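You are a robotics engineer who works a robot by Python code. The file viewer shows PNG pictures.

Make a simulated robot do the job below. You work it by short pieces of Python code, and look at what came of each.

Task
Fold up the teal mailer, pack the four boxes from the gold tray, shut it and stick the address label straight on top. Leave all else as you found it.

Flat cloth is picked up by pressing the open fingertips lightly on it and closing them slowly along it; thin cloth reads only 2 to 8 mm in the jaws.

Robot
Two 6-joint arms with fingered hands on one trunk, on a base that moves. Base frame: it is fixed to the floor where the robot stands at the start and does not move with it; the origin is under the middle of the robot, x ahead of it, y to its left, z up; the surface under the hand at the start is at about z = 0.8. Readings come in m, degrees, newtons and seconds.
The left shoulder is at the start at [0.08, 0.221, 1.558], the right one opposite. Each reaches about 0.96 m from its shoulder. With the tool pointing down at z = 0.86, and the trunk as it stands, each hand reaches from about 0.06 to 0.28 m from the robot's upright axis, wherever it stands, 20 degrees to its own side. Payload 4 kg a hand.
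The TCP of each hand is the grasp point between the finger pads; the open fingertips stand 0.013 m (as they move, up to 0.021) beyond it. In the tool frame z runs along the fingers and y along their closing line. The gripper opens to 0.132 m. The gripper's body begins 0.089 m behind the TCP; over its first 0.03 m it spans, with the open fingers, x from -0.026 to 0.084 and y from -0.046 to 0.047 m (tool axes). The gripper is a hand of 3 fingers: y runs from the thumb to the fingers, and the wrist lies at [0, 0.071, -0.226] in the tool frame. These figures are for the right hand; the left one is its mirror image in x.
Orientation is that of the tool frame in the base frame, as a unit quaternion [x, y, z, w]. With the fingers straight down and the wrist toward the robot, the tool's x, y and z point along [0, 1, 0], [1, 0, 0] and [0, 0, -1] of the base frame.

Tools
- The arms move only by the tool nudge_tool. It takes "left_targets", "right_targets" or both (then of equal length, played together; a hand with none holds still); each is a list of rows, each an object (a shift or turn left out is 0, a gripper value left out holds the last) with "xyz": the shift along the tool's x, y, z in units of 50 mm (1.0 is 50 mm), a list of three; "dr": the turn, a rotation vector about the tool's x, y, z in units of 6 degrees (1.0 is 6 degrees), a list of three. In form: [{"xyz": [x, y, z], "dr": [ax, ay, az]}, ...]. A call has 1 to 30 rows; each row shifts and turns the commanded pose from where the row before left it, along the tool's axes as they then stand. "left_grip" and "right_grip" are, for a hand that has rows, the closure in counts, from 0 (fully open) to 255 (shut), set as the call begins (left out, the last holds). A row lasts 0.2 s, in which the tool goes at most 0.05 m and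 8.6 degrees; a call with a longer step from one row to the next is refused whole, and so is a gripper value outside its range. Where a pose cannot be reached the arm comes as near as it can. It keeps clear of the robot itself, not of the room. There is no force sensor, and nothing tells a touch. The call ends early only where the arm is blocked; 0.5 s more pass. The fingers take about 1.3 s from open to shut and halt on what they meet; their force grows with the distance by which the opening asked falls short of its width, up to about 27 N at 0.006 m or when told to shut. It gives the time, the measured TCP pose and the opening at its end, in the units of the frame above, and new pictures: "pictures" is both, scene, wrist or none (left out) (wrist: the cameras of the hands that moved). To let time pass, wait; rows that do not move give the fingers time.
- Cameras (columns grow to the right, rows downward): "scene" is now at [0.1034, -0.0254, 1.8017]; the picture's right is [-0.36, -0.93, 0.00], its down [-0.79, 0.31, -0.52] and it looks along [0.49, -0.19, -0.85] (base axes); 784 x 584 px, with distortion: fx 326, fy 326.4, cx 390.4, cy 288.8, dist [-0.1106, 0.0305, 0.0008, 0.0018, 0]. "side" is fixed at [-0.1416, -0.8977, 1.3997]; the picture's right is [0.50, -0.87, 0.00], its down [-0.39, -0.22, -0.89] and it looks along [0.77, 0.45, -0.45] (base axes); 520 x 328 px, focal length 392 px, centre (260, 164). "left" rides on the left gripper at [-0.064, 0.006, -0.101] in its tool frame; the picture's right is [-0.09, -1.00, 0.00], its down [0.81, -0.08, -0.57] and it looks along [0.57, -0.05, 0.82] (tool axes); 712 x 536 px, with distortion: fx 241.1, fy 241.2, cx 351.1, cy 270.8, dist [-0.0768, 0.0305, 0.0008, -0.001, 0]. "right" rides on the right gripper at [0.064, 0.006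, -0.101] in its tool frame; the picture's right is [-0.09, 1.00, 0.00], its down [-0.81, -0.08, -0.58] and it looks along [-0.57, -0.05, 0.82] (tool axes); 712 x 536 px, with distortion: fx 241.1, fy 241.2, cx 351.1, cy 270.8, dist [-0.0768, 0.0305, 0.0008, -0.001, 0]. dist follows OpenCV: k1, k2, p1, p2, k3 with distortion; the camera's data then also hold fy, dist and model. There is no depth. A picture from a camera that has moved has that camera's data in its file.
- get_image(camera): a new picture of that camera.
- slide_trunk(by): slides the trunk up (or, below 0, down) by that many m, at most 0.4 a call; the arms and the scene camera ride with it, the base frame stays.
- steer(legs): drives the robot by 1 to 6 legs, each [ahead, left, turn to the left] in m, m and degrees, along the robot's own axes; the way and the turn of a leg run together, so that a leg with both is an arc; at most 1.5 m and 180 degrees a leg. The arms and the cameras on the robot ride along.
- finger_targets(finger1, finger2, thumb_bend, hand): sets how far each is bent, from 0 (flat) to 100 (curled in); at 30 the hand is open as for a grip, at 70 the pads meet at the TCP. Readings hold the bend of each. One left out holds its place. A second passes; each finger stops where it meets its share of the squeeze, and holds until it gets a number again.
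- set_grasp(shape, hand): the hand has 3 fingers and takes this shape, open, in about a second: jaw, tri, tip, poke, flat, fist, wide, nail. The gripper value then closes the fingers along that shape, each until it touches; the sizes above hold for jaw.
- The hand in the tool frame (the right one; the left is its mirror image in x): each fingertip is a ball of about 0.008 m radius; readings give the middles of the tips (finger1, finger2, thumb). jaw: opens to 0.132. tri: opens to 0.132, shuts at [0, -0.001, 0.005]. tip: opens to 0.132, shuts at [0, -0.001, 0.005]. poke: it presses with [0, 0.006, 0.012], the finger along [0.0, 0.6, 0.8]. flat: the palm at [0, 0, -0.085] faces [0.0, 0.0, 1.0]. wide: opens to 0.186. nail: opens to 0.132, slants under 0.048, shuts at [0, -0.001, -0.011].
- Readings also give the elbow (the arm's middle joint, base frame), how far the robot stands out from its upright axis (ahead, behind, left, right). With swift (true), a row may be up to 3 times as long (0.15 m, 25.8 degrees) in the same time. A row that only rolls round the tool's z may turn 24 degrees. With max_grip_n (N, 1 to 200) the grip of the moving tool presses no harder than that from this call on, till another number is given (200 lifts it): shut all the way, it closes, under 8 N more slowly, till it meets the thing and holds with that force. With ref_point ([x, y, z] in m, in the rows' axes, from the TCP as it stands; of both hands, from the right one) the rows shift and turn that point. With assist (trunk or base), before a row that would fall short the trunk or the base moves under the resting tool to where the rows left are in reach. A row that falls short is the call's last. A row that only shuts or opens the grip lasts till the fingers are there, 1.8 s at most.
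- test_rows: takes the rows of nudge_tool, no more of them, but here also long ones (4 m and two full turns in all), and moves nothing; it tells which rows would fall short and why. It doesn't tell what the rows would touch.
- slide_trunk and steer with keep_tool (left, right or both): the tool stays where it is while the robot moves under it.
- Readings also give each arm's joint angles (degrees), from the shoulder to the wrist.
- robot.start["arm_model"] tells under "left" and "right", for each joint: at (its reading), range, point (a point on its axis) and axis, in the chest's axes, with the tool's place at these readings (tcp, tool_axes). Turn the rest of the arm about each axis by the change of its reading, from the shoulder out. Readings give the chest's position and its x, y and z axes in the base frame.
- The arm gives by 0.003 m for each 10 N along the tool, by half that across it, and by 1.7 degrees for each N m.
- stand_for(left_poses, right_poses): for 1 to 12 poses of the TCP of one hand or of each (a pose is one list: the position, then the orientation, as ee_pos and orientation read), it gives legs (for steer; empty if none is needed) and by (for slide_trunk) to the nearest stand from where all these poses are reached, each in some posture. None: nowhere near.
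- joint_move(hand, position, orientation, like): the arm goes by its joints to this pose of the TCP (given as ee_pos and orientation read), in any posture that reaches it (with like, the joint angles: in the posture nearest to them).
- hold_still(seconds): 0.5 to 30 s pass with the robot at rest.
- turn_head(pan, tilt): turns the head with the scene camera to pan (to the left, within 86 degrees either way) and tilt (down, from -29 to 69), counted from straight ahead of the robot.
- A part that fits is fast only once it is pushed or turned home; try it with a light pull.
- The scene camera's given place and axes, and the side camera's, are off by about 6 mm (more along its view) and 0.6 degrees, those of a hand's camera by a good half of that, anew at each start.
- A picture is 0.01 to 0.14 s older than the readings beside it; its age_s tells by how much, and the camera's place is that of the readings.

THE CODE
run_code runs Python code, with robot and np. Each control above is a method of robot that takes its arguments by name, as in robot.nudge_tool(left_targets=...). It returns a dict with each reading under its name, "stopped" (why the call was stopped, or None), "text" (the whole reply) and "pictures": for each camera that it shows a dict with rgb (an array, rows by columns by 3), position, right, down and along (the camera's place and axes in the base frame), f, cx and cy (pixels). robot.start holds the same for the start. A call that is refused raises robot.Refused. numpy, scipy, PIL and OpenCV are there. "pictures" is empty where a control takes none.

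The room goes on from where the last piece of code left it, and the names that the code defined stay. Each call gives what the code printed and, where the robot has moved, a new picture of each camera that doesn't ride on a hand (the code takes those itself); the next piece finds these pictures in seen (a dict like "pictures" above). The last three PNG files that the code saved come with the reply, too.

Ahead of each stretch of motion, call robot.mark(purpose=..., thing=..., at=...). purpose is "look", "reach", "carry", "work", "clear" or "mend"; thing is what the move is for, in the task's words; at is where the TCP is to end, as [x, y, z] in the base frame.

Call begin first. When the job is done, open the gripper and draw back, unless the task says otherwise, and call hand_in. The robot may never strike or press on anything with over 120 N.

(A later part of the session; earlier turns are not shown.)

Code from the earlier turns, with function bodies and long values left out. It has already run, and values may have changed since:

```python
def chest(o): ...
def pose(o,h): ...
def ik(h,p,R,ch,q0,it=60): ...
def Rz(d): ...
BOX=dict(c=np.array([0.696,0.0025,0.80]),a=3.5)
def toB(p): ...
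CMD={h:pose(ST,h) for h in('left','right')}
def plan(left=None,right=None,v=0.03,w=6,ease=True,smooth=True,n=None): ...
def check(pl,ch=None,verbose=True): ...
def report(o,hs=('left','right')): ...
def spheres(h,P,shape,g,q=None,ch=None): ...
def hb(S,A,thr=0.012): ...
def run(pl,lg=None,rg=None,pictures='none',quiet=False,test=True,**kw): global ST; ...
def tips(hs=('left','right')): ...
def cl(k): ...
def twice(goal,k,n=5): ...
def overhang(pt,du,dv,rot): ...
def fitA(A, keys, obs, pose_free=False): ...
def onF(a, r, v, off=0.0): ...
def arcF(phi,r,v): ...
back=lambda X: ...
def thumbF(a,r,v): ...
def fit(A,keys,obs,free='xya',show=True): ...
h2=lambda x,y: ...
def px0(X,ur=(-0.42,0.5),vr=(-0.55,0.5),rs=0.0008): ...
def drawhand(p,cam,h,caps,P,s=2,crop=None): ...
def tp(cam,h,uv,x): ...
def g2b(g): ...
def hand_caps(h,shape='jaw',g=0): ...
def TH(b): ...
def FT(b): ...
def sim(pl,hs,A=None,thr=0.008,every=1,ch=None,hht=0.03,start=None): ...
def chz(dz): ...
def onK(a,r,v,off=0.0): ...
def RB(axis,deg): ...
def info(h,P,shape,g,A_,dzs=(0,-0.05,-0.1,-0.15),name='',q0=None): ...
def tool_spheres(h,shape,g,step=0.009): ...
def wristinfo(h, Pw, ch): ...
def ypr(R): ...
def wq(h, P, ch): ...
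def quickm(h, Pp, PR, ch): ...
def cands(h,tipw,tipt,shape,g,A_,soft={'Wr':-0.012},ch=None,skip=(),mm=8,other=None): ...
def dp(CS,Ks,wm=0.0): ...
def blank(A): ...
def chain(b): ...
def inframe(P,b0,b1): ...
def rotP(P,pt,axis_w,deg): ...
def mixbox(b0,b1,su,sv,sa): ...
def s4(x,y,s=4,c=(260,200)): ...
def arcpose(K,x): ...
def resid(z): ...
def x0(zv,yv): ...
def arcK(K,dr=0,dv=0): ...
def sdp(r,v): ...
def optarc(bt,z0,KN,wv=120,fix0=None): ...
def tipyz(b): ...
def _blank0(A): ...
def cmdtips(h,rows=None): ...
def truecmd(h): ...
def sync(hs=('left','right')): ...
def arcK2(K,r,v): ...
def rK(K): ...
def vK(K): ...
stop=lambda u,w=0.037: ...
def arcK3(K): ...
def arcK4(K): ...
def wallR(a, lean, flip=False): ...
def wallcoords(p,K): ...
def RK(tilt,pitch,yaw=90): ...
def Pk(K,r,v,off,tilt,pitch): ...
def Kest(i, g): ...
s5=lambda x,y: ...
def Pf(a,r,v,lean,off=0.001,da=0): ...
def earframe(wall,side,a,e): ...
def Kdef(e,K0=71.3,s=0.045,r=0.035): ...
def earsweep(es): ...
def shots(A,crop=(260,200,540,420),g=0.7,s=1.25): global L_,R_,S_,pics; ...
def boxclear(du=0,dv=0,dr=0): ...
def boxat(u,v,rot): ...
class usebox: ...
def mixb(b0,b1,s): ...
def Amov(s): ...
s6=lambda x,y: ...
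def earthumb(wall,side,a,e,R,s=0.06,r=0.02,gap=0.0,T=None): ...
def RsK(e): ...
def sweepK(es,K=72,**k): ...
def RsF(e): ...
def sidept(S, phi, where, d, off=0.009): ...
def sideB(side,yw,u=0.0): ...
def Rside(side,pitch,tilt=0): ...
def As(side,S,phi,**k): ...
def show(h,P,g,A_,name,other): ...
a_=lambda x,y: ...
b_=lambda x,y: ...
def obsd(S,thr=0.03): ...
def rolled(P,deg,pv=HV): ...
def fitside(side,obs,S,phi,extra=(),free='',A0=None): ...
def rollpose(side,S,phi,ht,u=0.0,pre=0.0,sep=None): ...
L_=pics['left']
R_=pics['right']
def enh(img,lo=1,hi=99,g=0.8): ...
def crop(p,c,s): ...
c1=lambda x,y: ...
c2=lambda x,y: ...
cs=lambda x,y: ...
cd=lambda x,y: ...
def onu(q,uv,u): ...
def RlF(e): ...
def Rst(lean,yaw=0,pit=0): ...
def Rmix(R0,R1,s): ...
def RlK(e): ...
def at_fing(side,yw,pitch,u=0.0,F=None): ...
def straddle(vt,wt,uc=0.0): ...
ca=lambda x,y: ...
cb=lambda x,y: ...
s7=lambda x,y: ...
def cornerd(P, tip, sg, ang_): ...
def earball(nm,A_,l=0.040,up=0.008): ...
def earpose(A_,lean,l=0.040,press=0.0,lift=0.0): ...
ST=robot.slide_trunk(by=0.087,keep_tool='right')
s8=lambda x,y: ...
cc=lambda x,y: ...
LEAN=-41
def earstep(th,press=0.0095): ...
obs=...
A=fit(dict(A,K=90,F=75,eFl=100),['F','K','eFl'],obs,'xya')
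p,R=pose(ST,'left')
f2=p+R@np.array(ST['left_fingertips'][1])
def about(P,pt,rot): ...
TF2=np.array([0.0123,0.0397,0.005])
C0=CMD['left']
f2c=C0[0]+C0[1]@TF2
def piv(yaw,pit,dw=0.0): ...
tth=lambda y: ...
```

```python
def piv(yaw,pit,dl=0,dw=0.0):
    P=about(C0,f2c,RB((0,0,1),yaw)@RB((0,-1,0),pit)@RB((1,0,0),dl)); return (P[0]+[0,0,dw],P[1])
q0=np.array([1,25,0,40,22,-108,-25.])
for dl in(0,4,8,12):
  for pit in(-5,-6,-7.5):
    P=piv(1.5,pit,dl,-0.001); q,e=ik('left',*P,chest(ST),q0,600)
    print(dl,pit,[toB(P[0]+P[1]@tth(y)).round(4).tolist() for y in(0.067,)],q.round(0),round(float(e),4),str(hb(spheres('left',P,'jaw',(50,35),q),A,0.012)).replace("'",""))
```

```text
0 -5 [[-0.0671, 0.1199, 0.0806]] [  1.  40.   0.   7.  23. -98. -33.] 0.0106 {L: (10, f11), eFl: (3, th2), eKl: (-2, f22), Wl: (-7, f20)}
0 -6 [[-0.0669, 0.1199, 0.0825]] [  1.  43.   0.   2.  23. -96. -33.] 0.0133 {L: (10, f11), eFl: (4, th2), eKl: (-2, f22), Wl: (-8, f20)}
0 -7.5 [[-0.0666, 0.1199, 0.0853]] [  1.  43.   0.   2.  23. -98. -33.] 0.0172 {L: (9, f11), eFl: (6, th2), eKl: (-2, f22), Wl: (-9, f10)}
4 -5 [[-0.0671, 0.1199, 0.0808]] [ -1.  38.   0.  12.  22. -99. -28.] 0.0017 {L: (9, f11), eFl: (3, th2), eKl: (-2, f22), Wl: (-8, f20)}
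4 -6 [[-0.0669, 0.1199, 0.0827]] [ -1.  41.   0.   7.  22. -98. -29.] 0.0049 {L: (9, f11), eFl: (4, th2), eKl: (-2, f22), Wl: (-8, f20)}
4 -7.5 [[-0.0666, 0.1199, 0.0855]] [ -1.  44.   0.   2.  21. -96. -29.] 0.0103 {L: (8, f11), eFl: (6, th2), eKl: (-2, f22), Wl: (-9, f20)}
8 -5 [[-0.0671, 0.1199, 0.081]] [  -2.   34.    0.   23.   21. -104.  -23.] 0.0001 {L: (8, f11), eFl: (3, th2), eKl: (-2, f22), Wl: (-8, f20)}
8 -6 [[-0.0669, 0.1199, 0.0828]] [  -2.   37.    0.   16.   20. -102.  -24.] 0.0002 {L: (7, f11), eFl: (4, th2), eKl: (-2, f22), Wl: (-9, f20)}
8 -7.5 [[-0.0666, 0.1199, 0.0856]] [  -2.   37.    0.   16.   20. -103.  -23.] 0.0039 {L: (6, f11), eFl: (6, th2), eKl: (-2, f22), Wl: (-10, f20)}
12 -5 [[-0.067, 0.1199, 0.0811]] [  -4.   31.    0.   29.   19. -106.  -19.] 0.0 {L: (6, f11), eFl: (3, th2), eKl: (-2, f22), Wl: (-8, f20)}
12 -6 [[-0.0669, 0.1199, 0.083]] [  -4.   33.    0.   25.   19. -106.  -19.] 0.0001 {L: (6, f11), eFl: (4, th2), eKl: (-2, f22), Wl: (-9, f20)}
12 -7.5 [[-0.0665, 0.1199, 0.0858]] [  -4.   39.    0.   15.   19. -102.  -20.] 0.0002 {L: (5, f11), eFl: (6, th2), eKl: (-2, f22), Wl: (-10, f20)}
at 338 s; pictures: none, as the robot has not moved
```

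```python
W=[piv(0.7,-3,7,-0.001),piv(1.3,-7,11,-0.0015)]
pl=plan(left=W,v=0.005,w=2.5); check(pl)
robot.mark(purpose='mend',thing='front left ear of the teal mailer',at=W[-1][0].round(3).tolist())
run(pl,quiet=True); ST=robot.finger_targets(thumb_bend=34,hand='left')
shots(dict(A,eFl=83),(250,170,550,440)); report(ST); tips()
```

```text
left rows 7 min margin 10 max err 0.0002 max joint step 6 end q [  -4.   38.    0.   15.   19. -101.  -21.]
left box [0.0042 0.116  0.0871] err mm [3.9 0.1 3. ] deg 1.3 w 0.1018 bend [46.0, 50.0, 34.0]
right box [-0.0064 -0.1277  0.0658] err mm [-1.2 -0.1  0.2] deg 0.4 w 0.0459 bend [52.0, 47.0, 65.0]
   left tipsB [[0.0512, 0.0993, 0.0873], [0.0456, 0.1208, 0.0757], [-0.0638, 0.1191, 0.0861]] tool [[-0.0116, 0.0482, 0.0047], [0.0124, 0.0411, 0.0042], [-0.0009, -0.068, 0.0044]]
   right tipsB [[-0.0184, -0.1079, 0.0968], [0.0052, -0.1038, 0.1051], [-0.0065, -0.1312, 0.0423]] tool [[0.0116, 0.0367, 0.0048], [-0.0121, 0.0457, 0.0042], [0.0001, -0.0227, 0.007]]
at 341 s; pictures: scene, side, a.png, b.png, c.png
```

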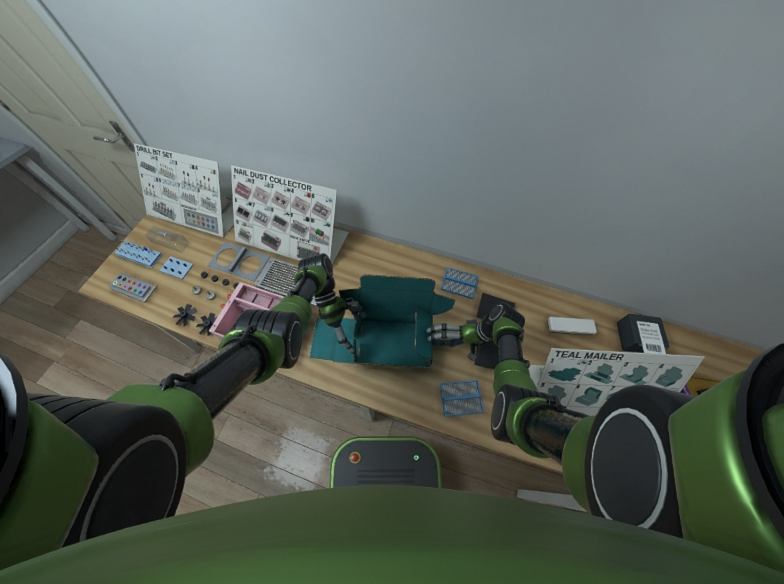

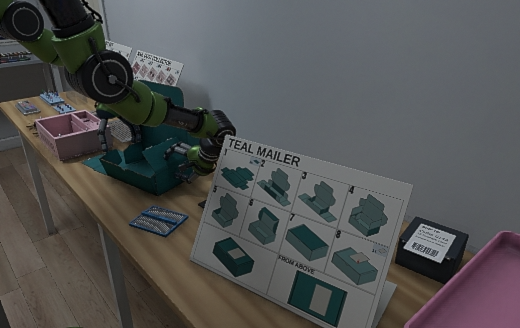

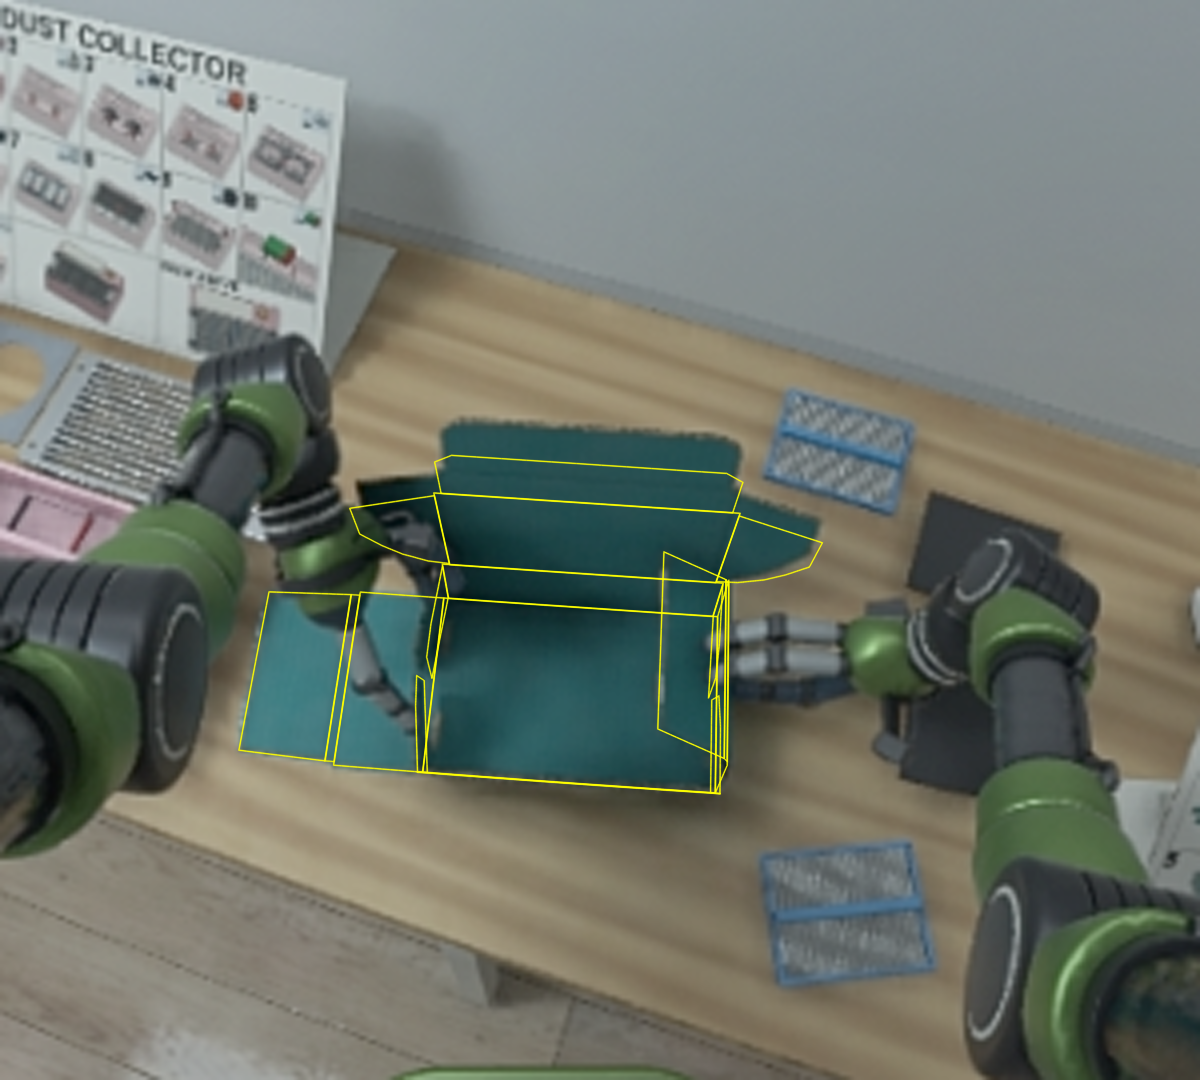

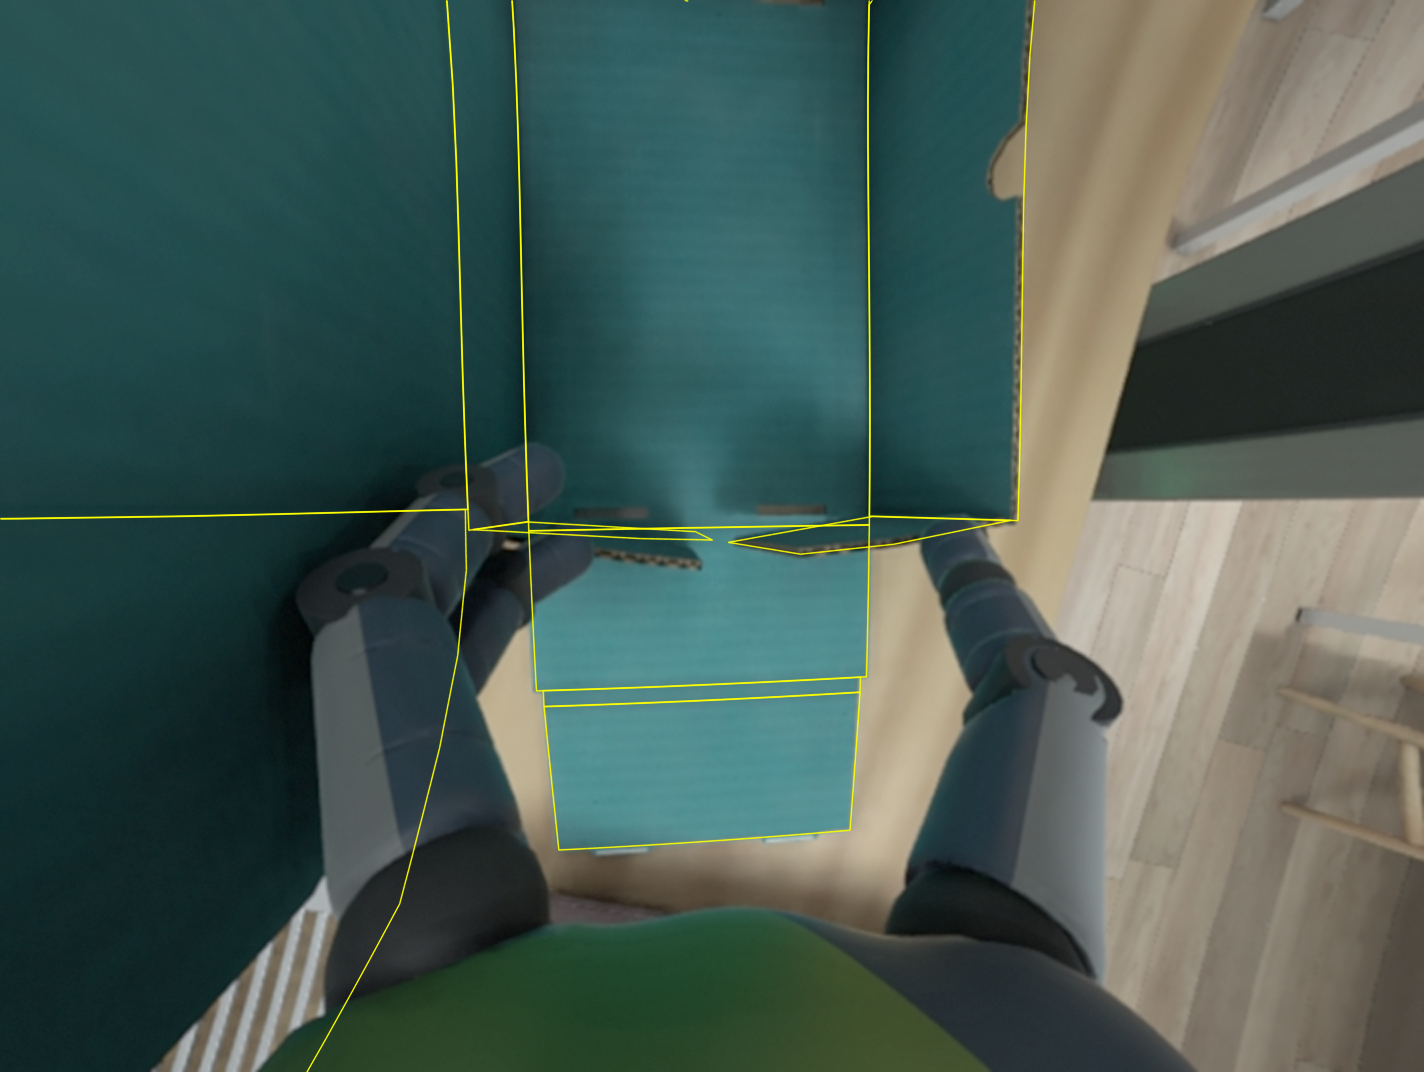

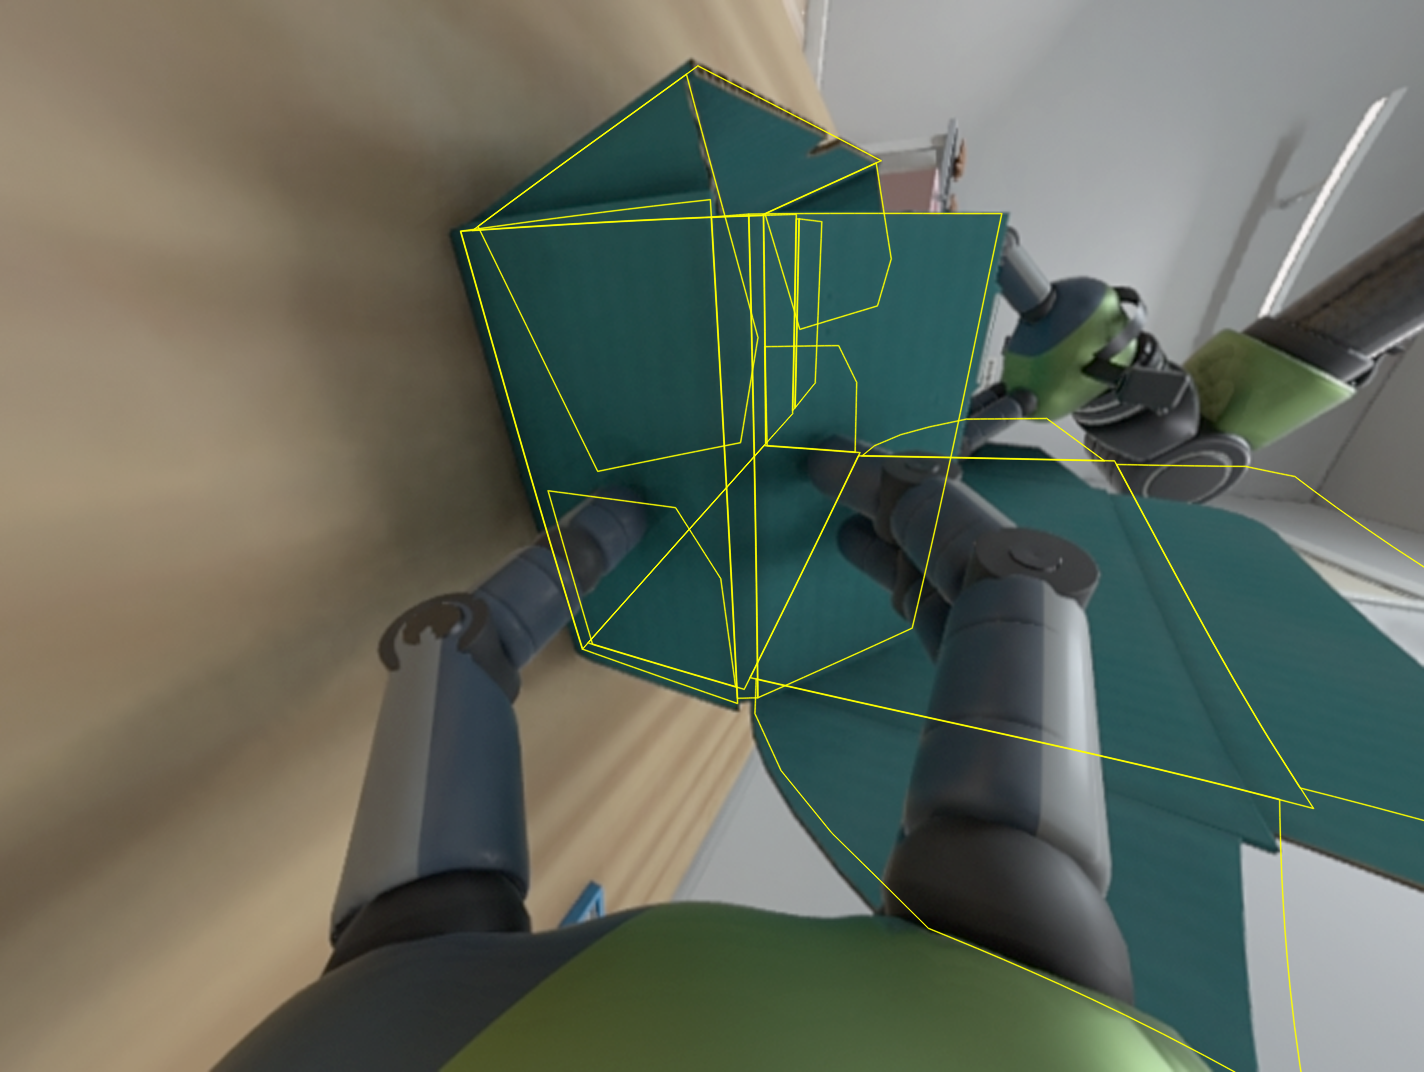

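```python
W=[piv(1.2,-3.2,10,-0.002)]
print(toB(W[0][0]+W[0][1]@tth(0.068)),toB(W[0][0]+W[0][1]@tth(0.045)))
robot.mark(purpose='work',thing='front left ear and front wall of the teal mailer',at=W[-1][0].round(3).tolist())
run(plan(left=W,v=0.004,w=1.5),quiet=True)
shots(dict(A,eFl=83),(250,170,550,440)); report(ST); tips()
```

```text
[-0.06829126  0.12054739  0.07667712] [-0.04539747  0.11835703  0.076954  ]
left box [0.0014 0.1176 0.0832] err mm [1.9 1.5 2.2] deg 0.5 w 0.1028 bend [45.0, 50.0, 35.0]
right box [-0.0063 -0.1278  0.0658] err mm [-1.1 -0.2  0.2] deg 0.4 w 0.0459 bend [52.0, 47.0, 65.0]
   left tipsB [[0.0481, 0.1006, 0.0861], [0.0447, 0.1226, 0.0751], [-0.0673, 0.1225, 0.0788]] tool [[-0.0116, 0.0482, 0.0047], [0.0125, 0.0424, 0.0029], [0.0, -0.0689, 0.0035]]
   right tipsB [[-0.0183, -0.108, 0.0968], [0.0053, -0.1039, 0.1051], [-0.0064, -0.1313, 0.0423]] tool [[0.0116, 0.0367, 0.0048], [-0.0121, 0.0457, 0.0042], [0.0001, -0.0227, 0.007]]
at 342 s; pictures: scene, side, a.png, b.png, c.png
```

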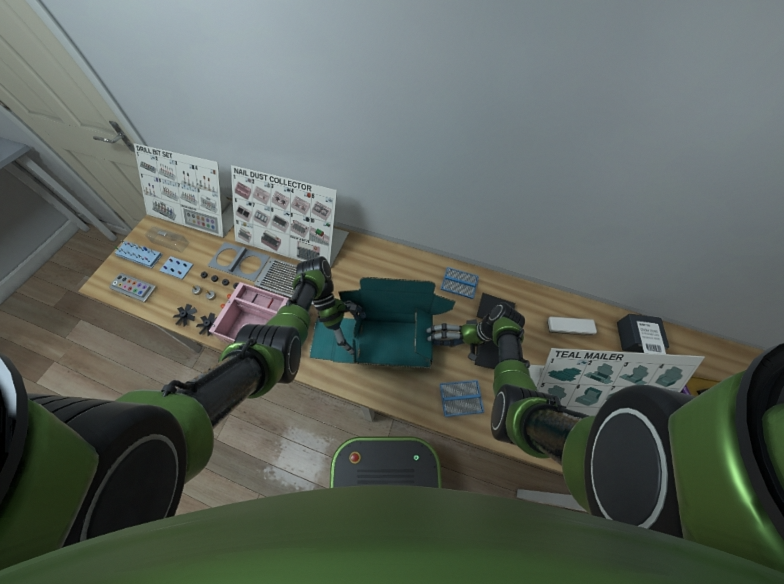

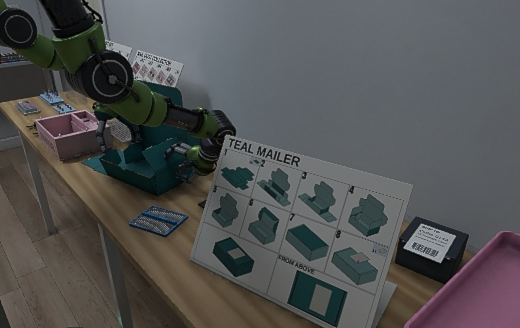

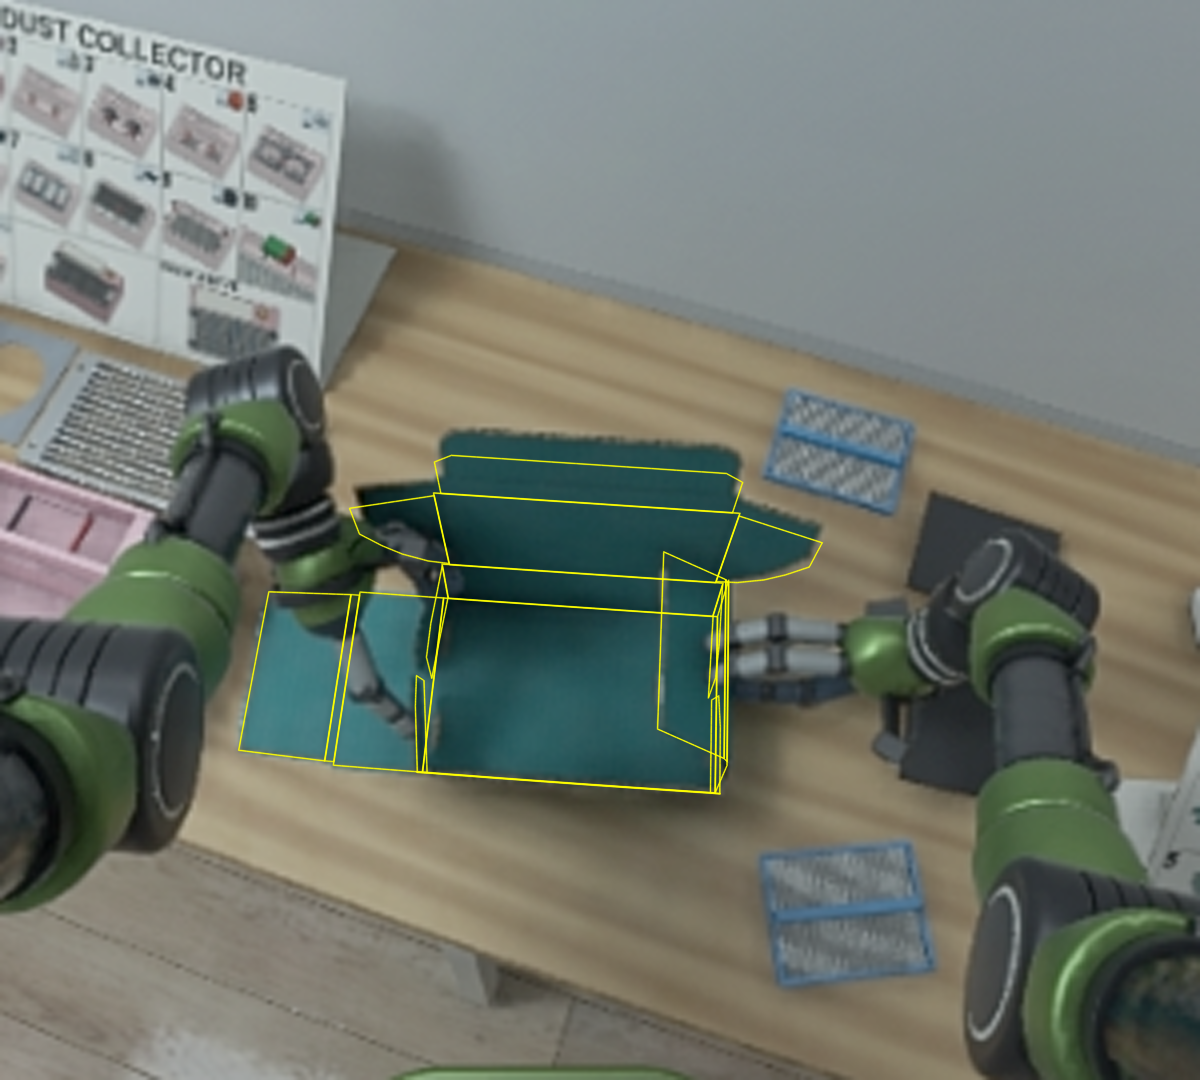

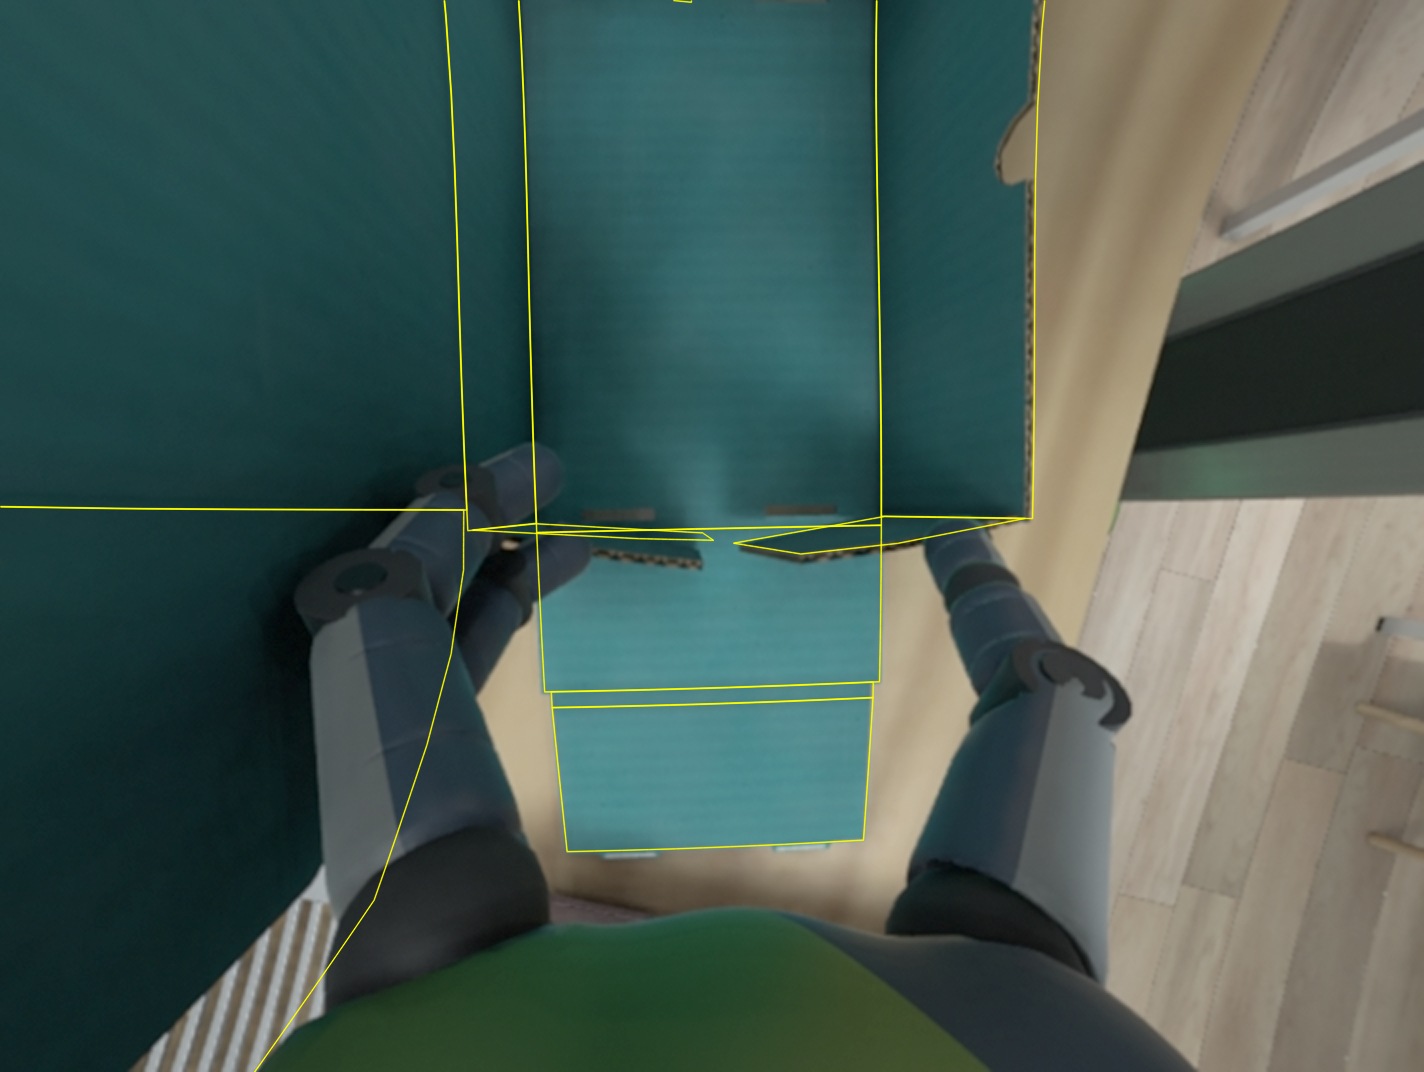

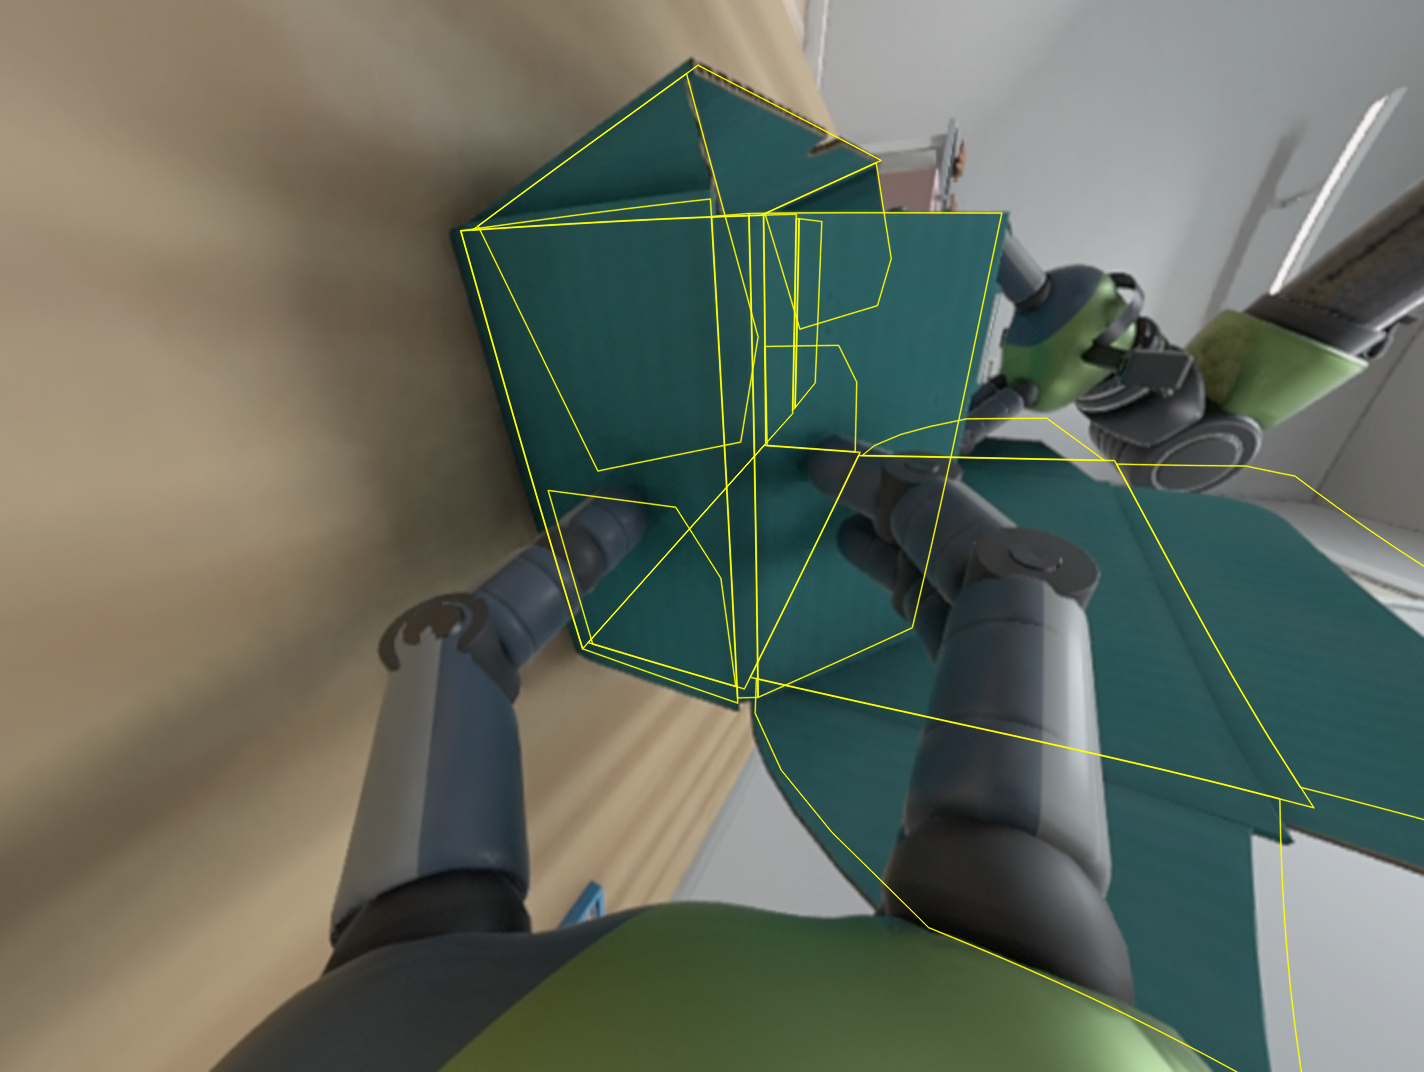

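```python
dvv=lambda P,dv:(P[0]+Rz(BOX['a'])@[0,dv,0],P[1])
W=[dvv(piv(1.6,-1.6,9,-0.002),-0.0015)]
run(plan(left=W,n=2),quiet=True); tips(('left',))
ST=robot.finger_targets(thumb_bend=42,hand='left')
shots(dict(A,eFl=83,F=80),(250,170,550,440)); report(ST); tips()
```

```text
left tipsB [[0.047, 0.0991, 0.0892], [0.0424, 0.1192, 0.0765], [-0.0675, 0.1184, 0.0787]] tool [[-0.0116, 0.0482, 0.0047], [0.0117, 0.0414, 0.0049], [-0.0005, -0.0679, 0.0047]]
left box [0.0011 0.116  0.0842] err mm [1.8 1.5 4.3] deg 0.7 w 0.0921 bend [45.0, 49.0, 43.0]
right box [-0.0064 -0.1277  0.0659] err mm [-1.2 -0.1  0.3] deg 0.4 w 0.0456 bend [52.0, 47.0, 65.0]
   left tipsB [[0.0479, 0.0997, 0.0889], [0.0459, 0.1199, 0.0774], [-0.0563, 0.119, 0.0793]] tool [[-0.0116, 0.0482, 0.0047], [0.0113, 0.0439, 0.0037], [-0.0006, -0.0576, 0.0025]]
   right tipsB [[-0.0184, -0.1079, 0.0969], [0.0052, -0.1038, 0.1052], [-0.0065, -0.1312, 0.0424]] tool [[0.0116, 0.0367, 0.0048], [-0.0121, 0.0457, 0.0042], [0.0001, -0.0227, 0.007]]
at 344 s; pictures: scene, side, a.png, b.png, c.png
```

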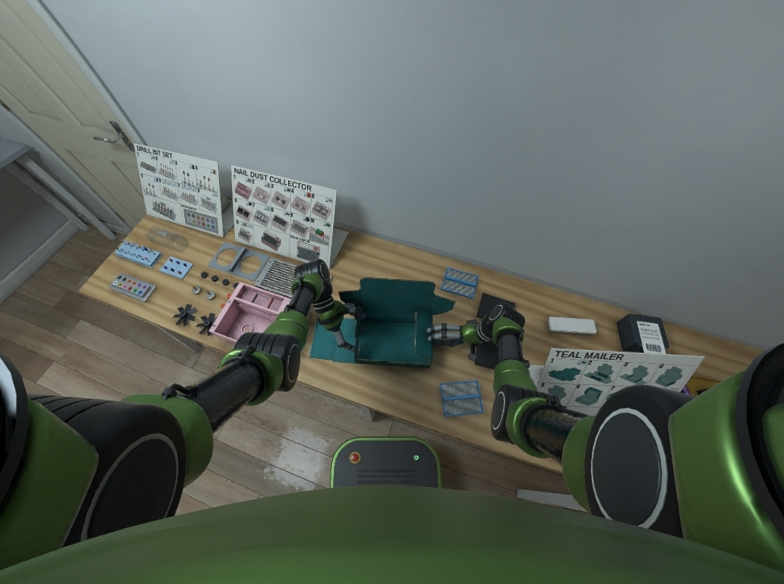

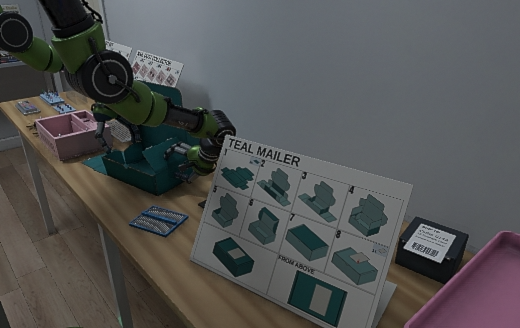

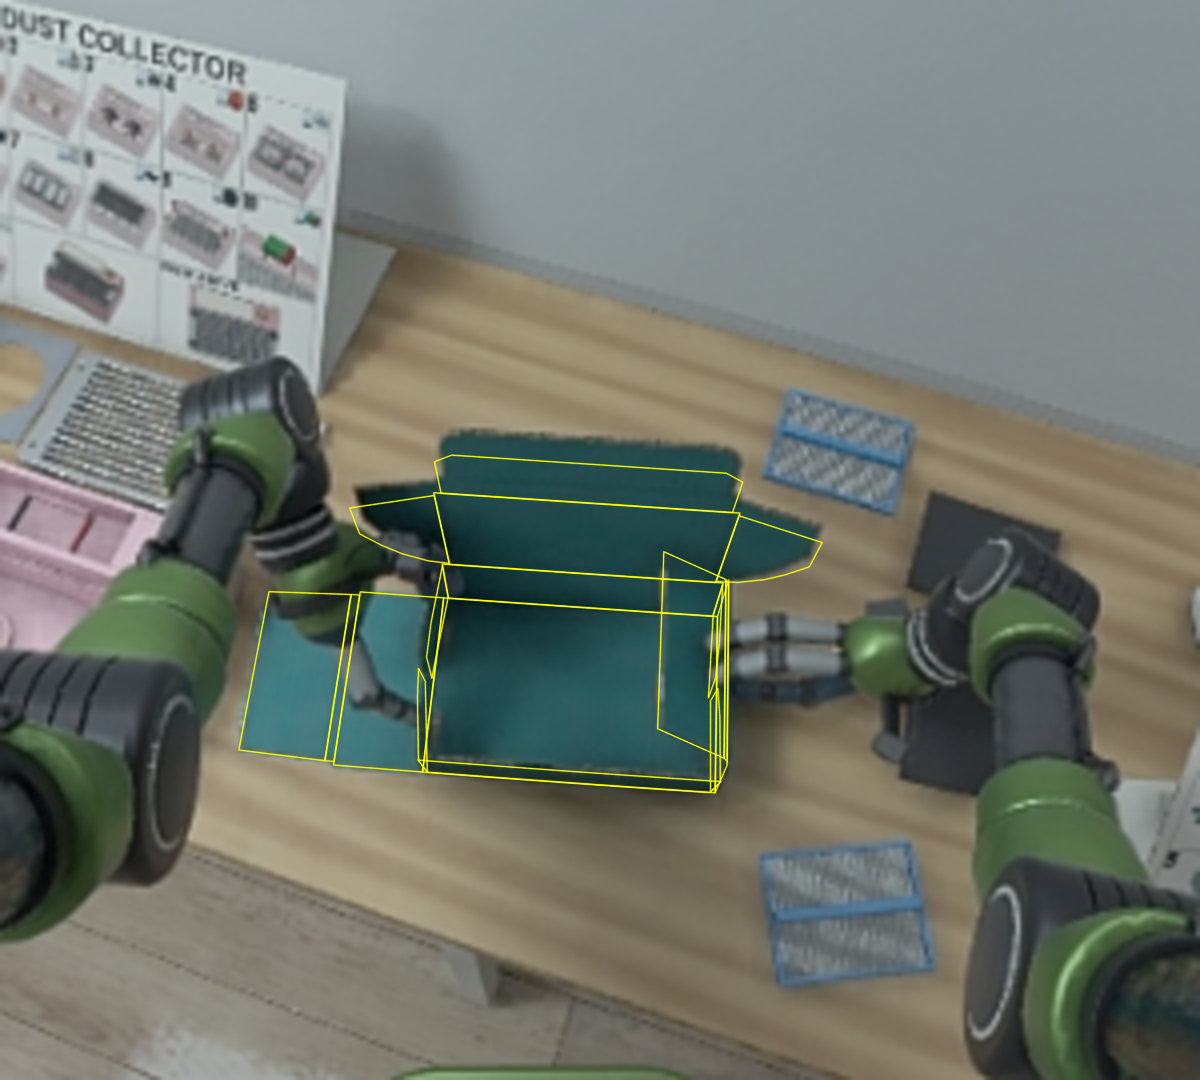

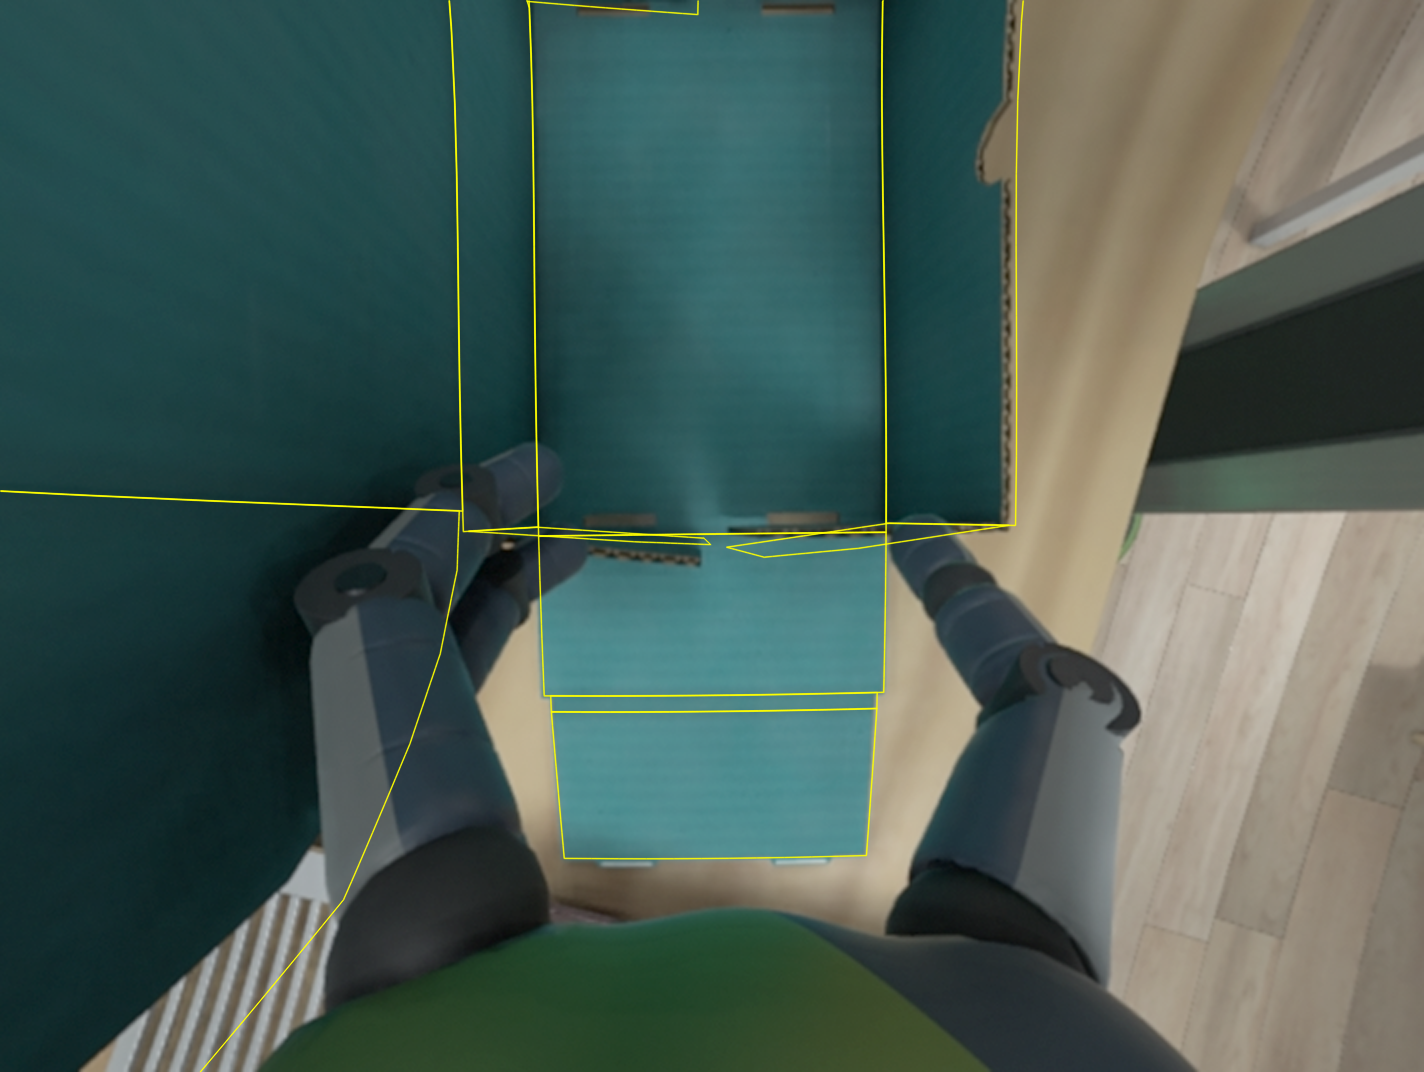

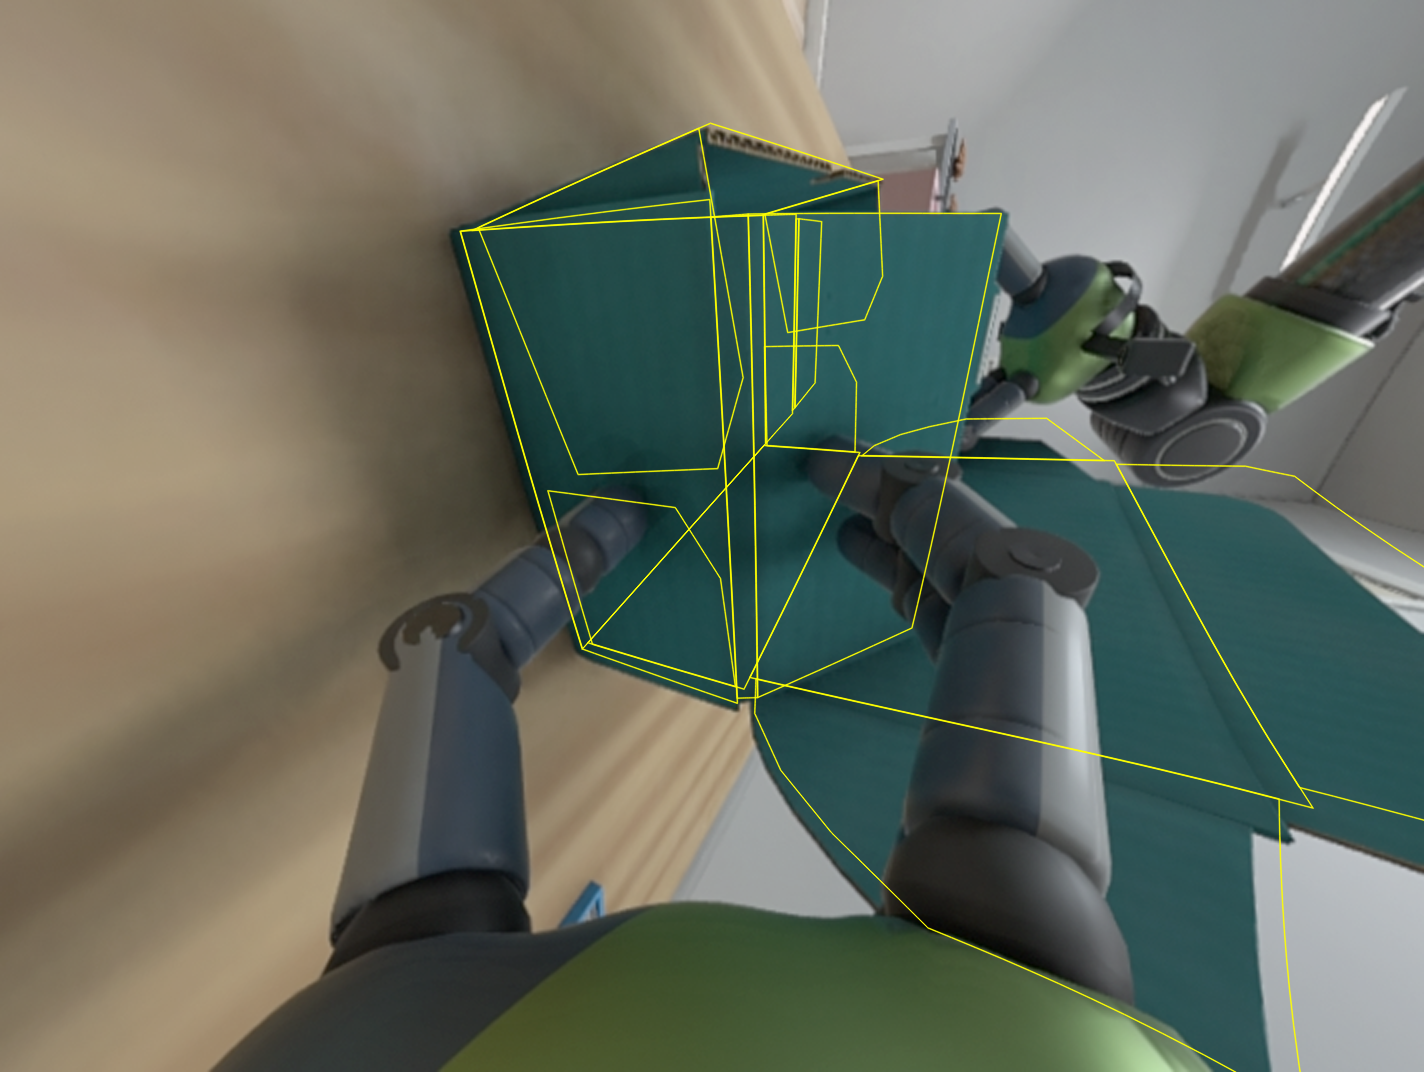

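```python
W=[dvv(piv(1.6,-0.9,13,-0.0025),-0.0015)]; pl=plan(left=W,n=2); check(pl)
run(pl,quiet=True); tips(('left',))
ST=robot.finger_targets(thumb_bend=49,hand='left')
shots(dict(A,eFl=88,F=88,K=88),(250,170,550,440)); report(ST); tips()
```

```text
left rows 2 min margin 8 max err 0.0002 max joint step 3 end q [  -5.   25.    0.   40.   19. -107.  -17.]
   left tipsB [[0.046, 0.0986, 0.0878], [0.0432, 0.1192, 0.0765], [-0.0581, 0.1187, 0.0791]] tool [[-0.0116, 0.0482, 0.0047], [0.0115, 0.043, 0.0048], [-0.0006, -0.0576, 0.0025]]
left box [0.002  0.1143 0.0829] err mm [2.8 0.3 4.3] deg 1.3 w 0.0764 bend [45.0, 36.0, 50.0]
right box [-0.0059 -0.1279  0.0657] err mm [-0.7 -0.2  0.1] deg 0.4 w 0.0461 bend [52.0, 47.0, 65.0]
   left tipsB [[0.0487, 0.0976, 0.0874], [0.0676, 0.1177, 0.0807], [-0.0394, 0.1163, 0.077]] tool [[-0.0116, 0.0482, 0.0047], [0.0113, 0.0647, 0.0014], [0.0, -0.0418, 0.0035]]
   right tipsB [[-0.0179, -0.108, 0.0967], [0.0057, -0.104, 0.105], [-0.006, -0.1314, 0.0422]] tool [[0.0116, 0.0367, 0.0048], [-0.0121, 0.0457, 0.0042], [0.0001, -0.0227, 0.007]]
at 346 s; pictures: scene, side, a.png, b.png, c.png
```

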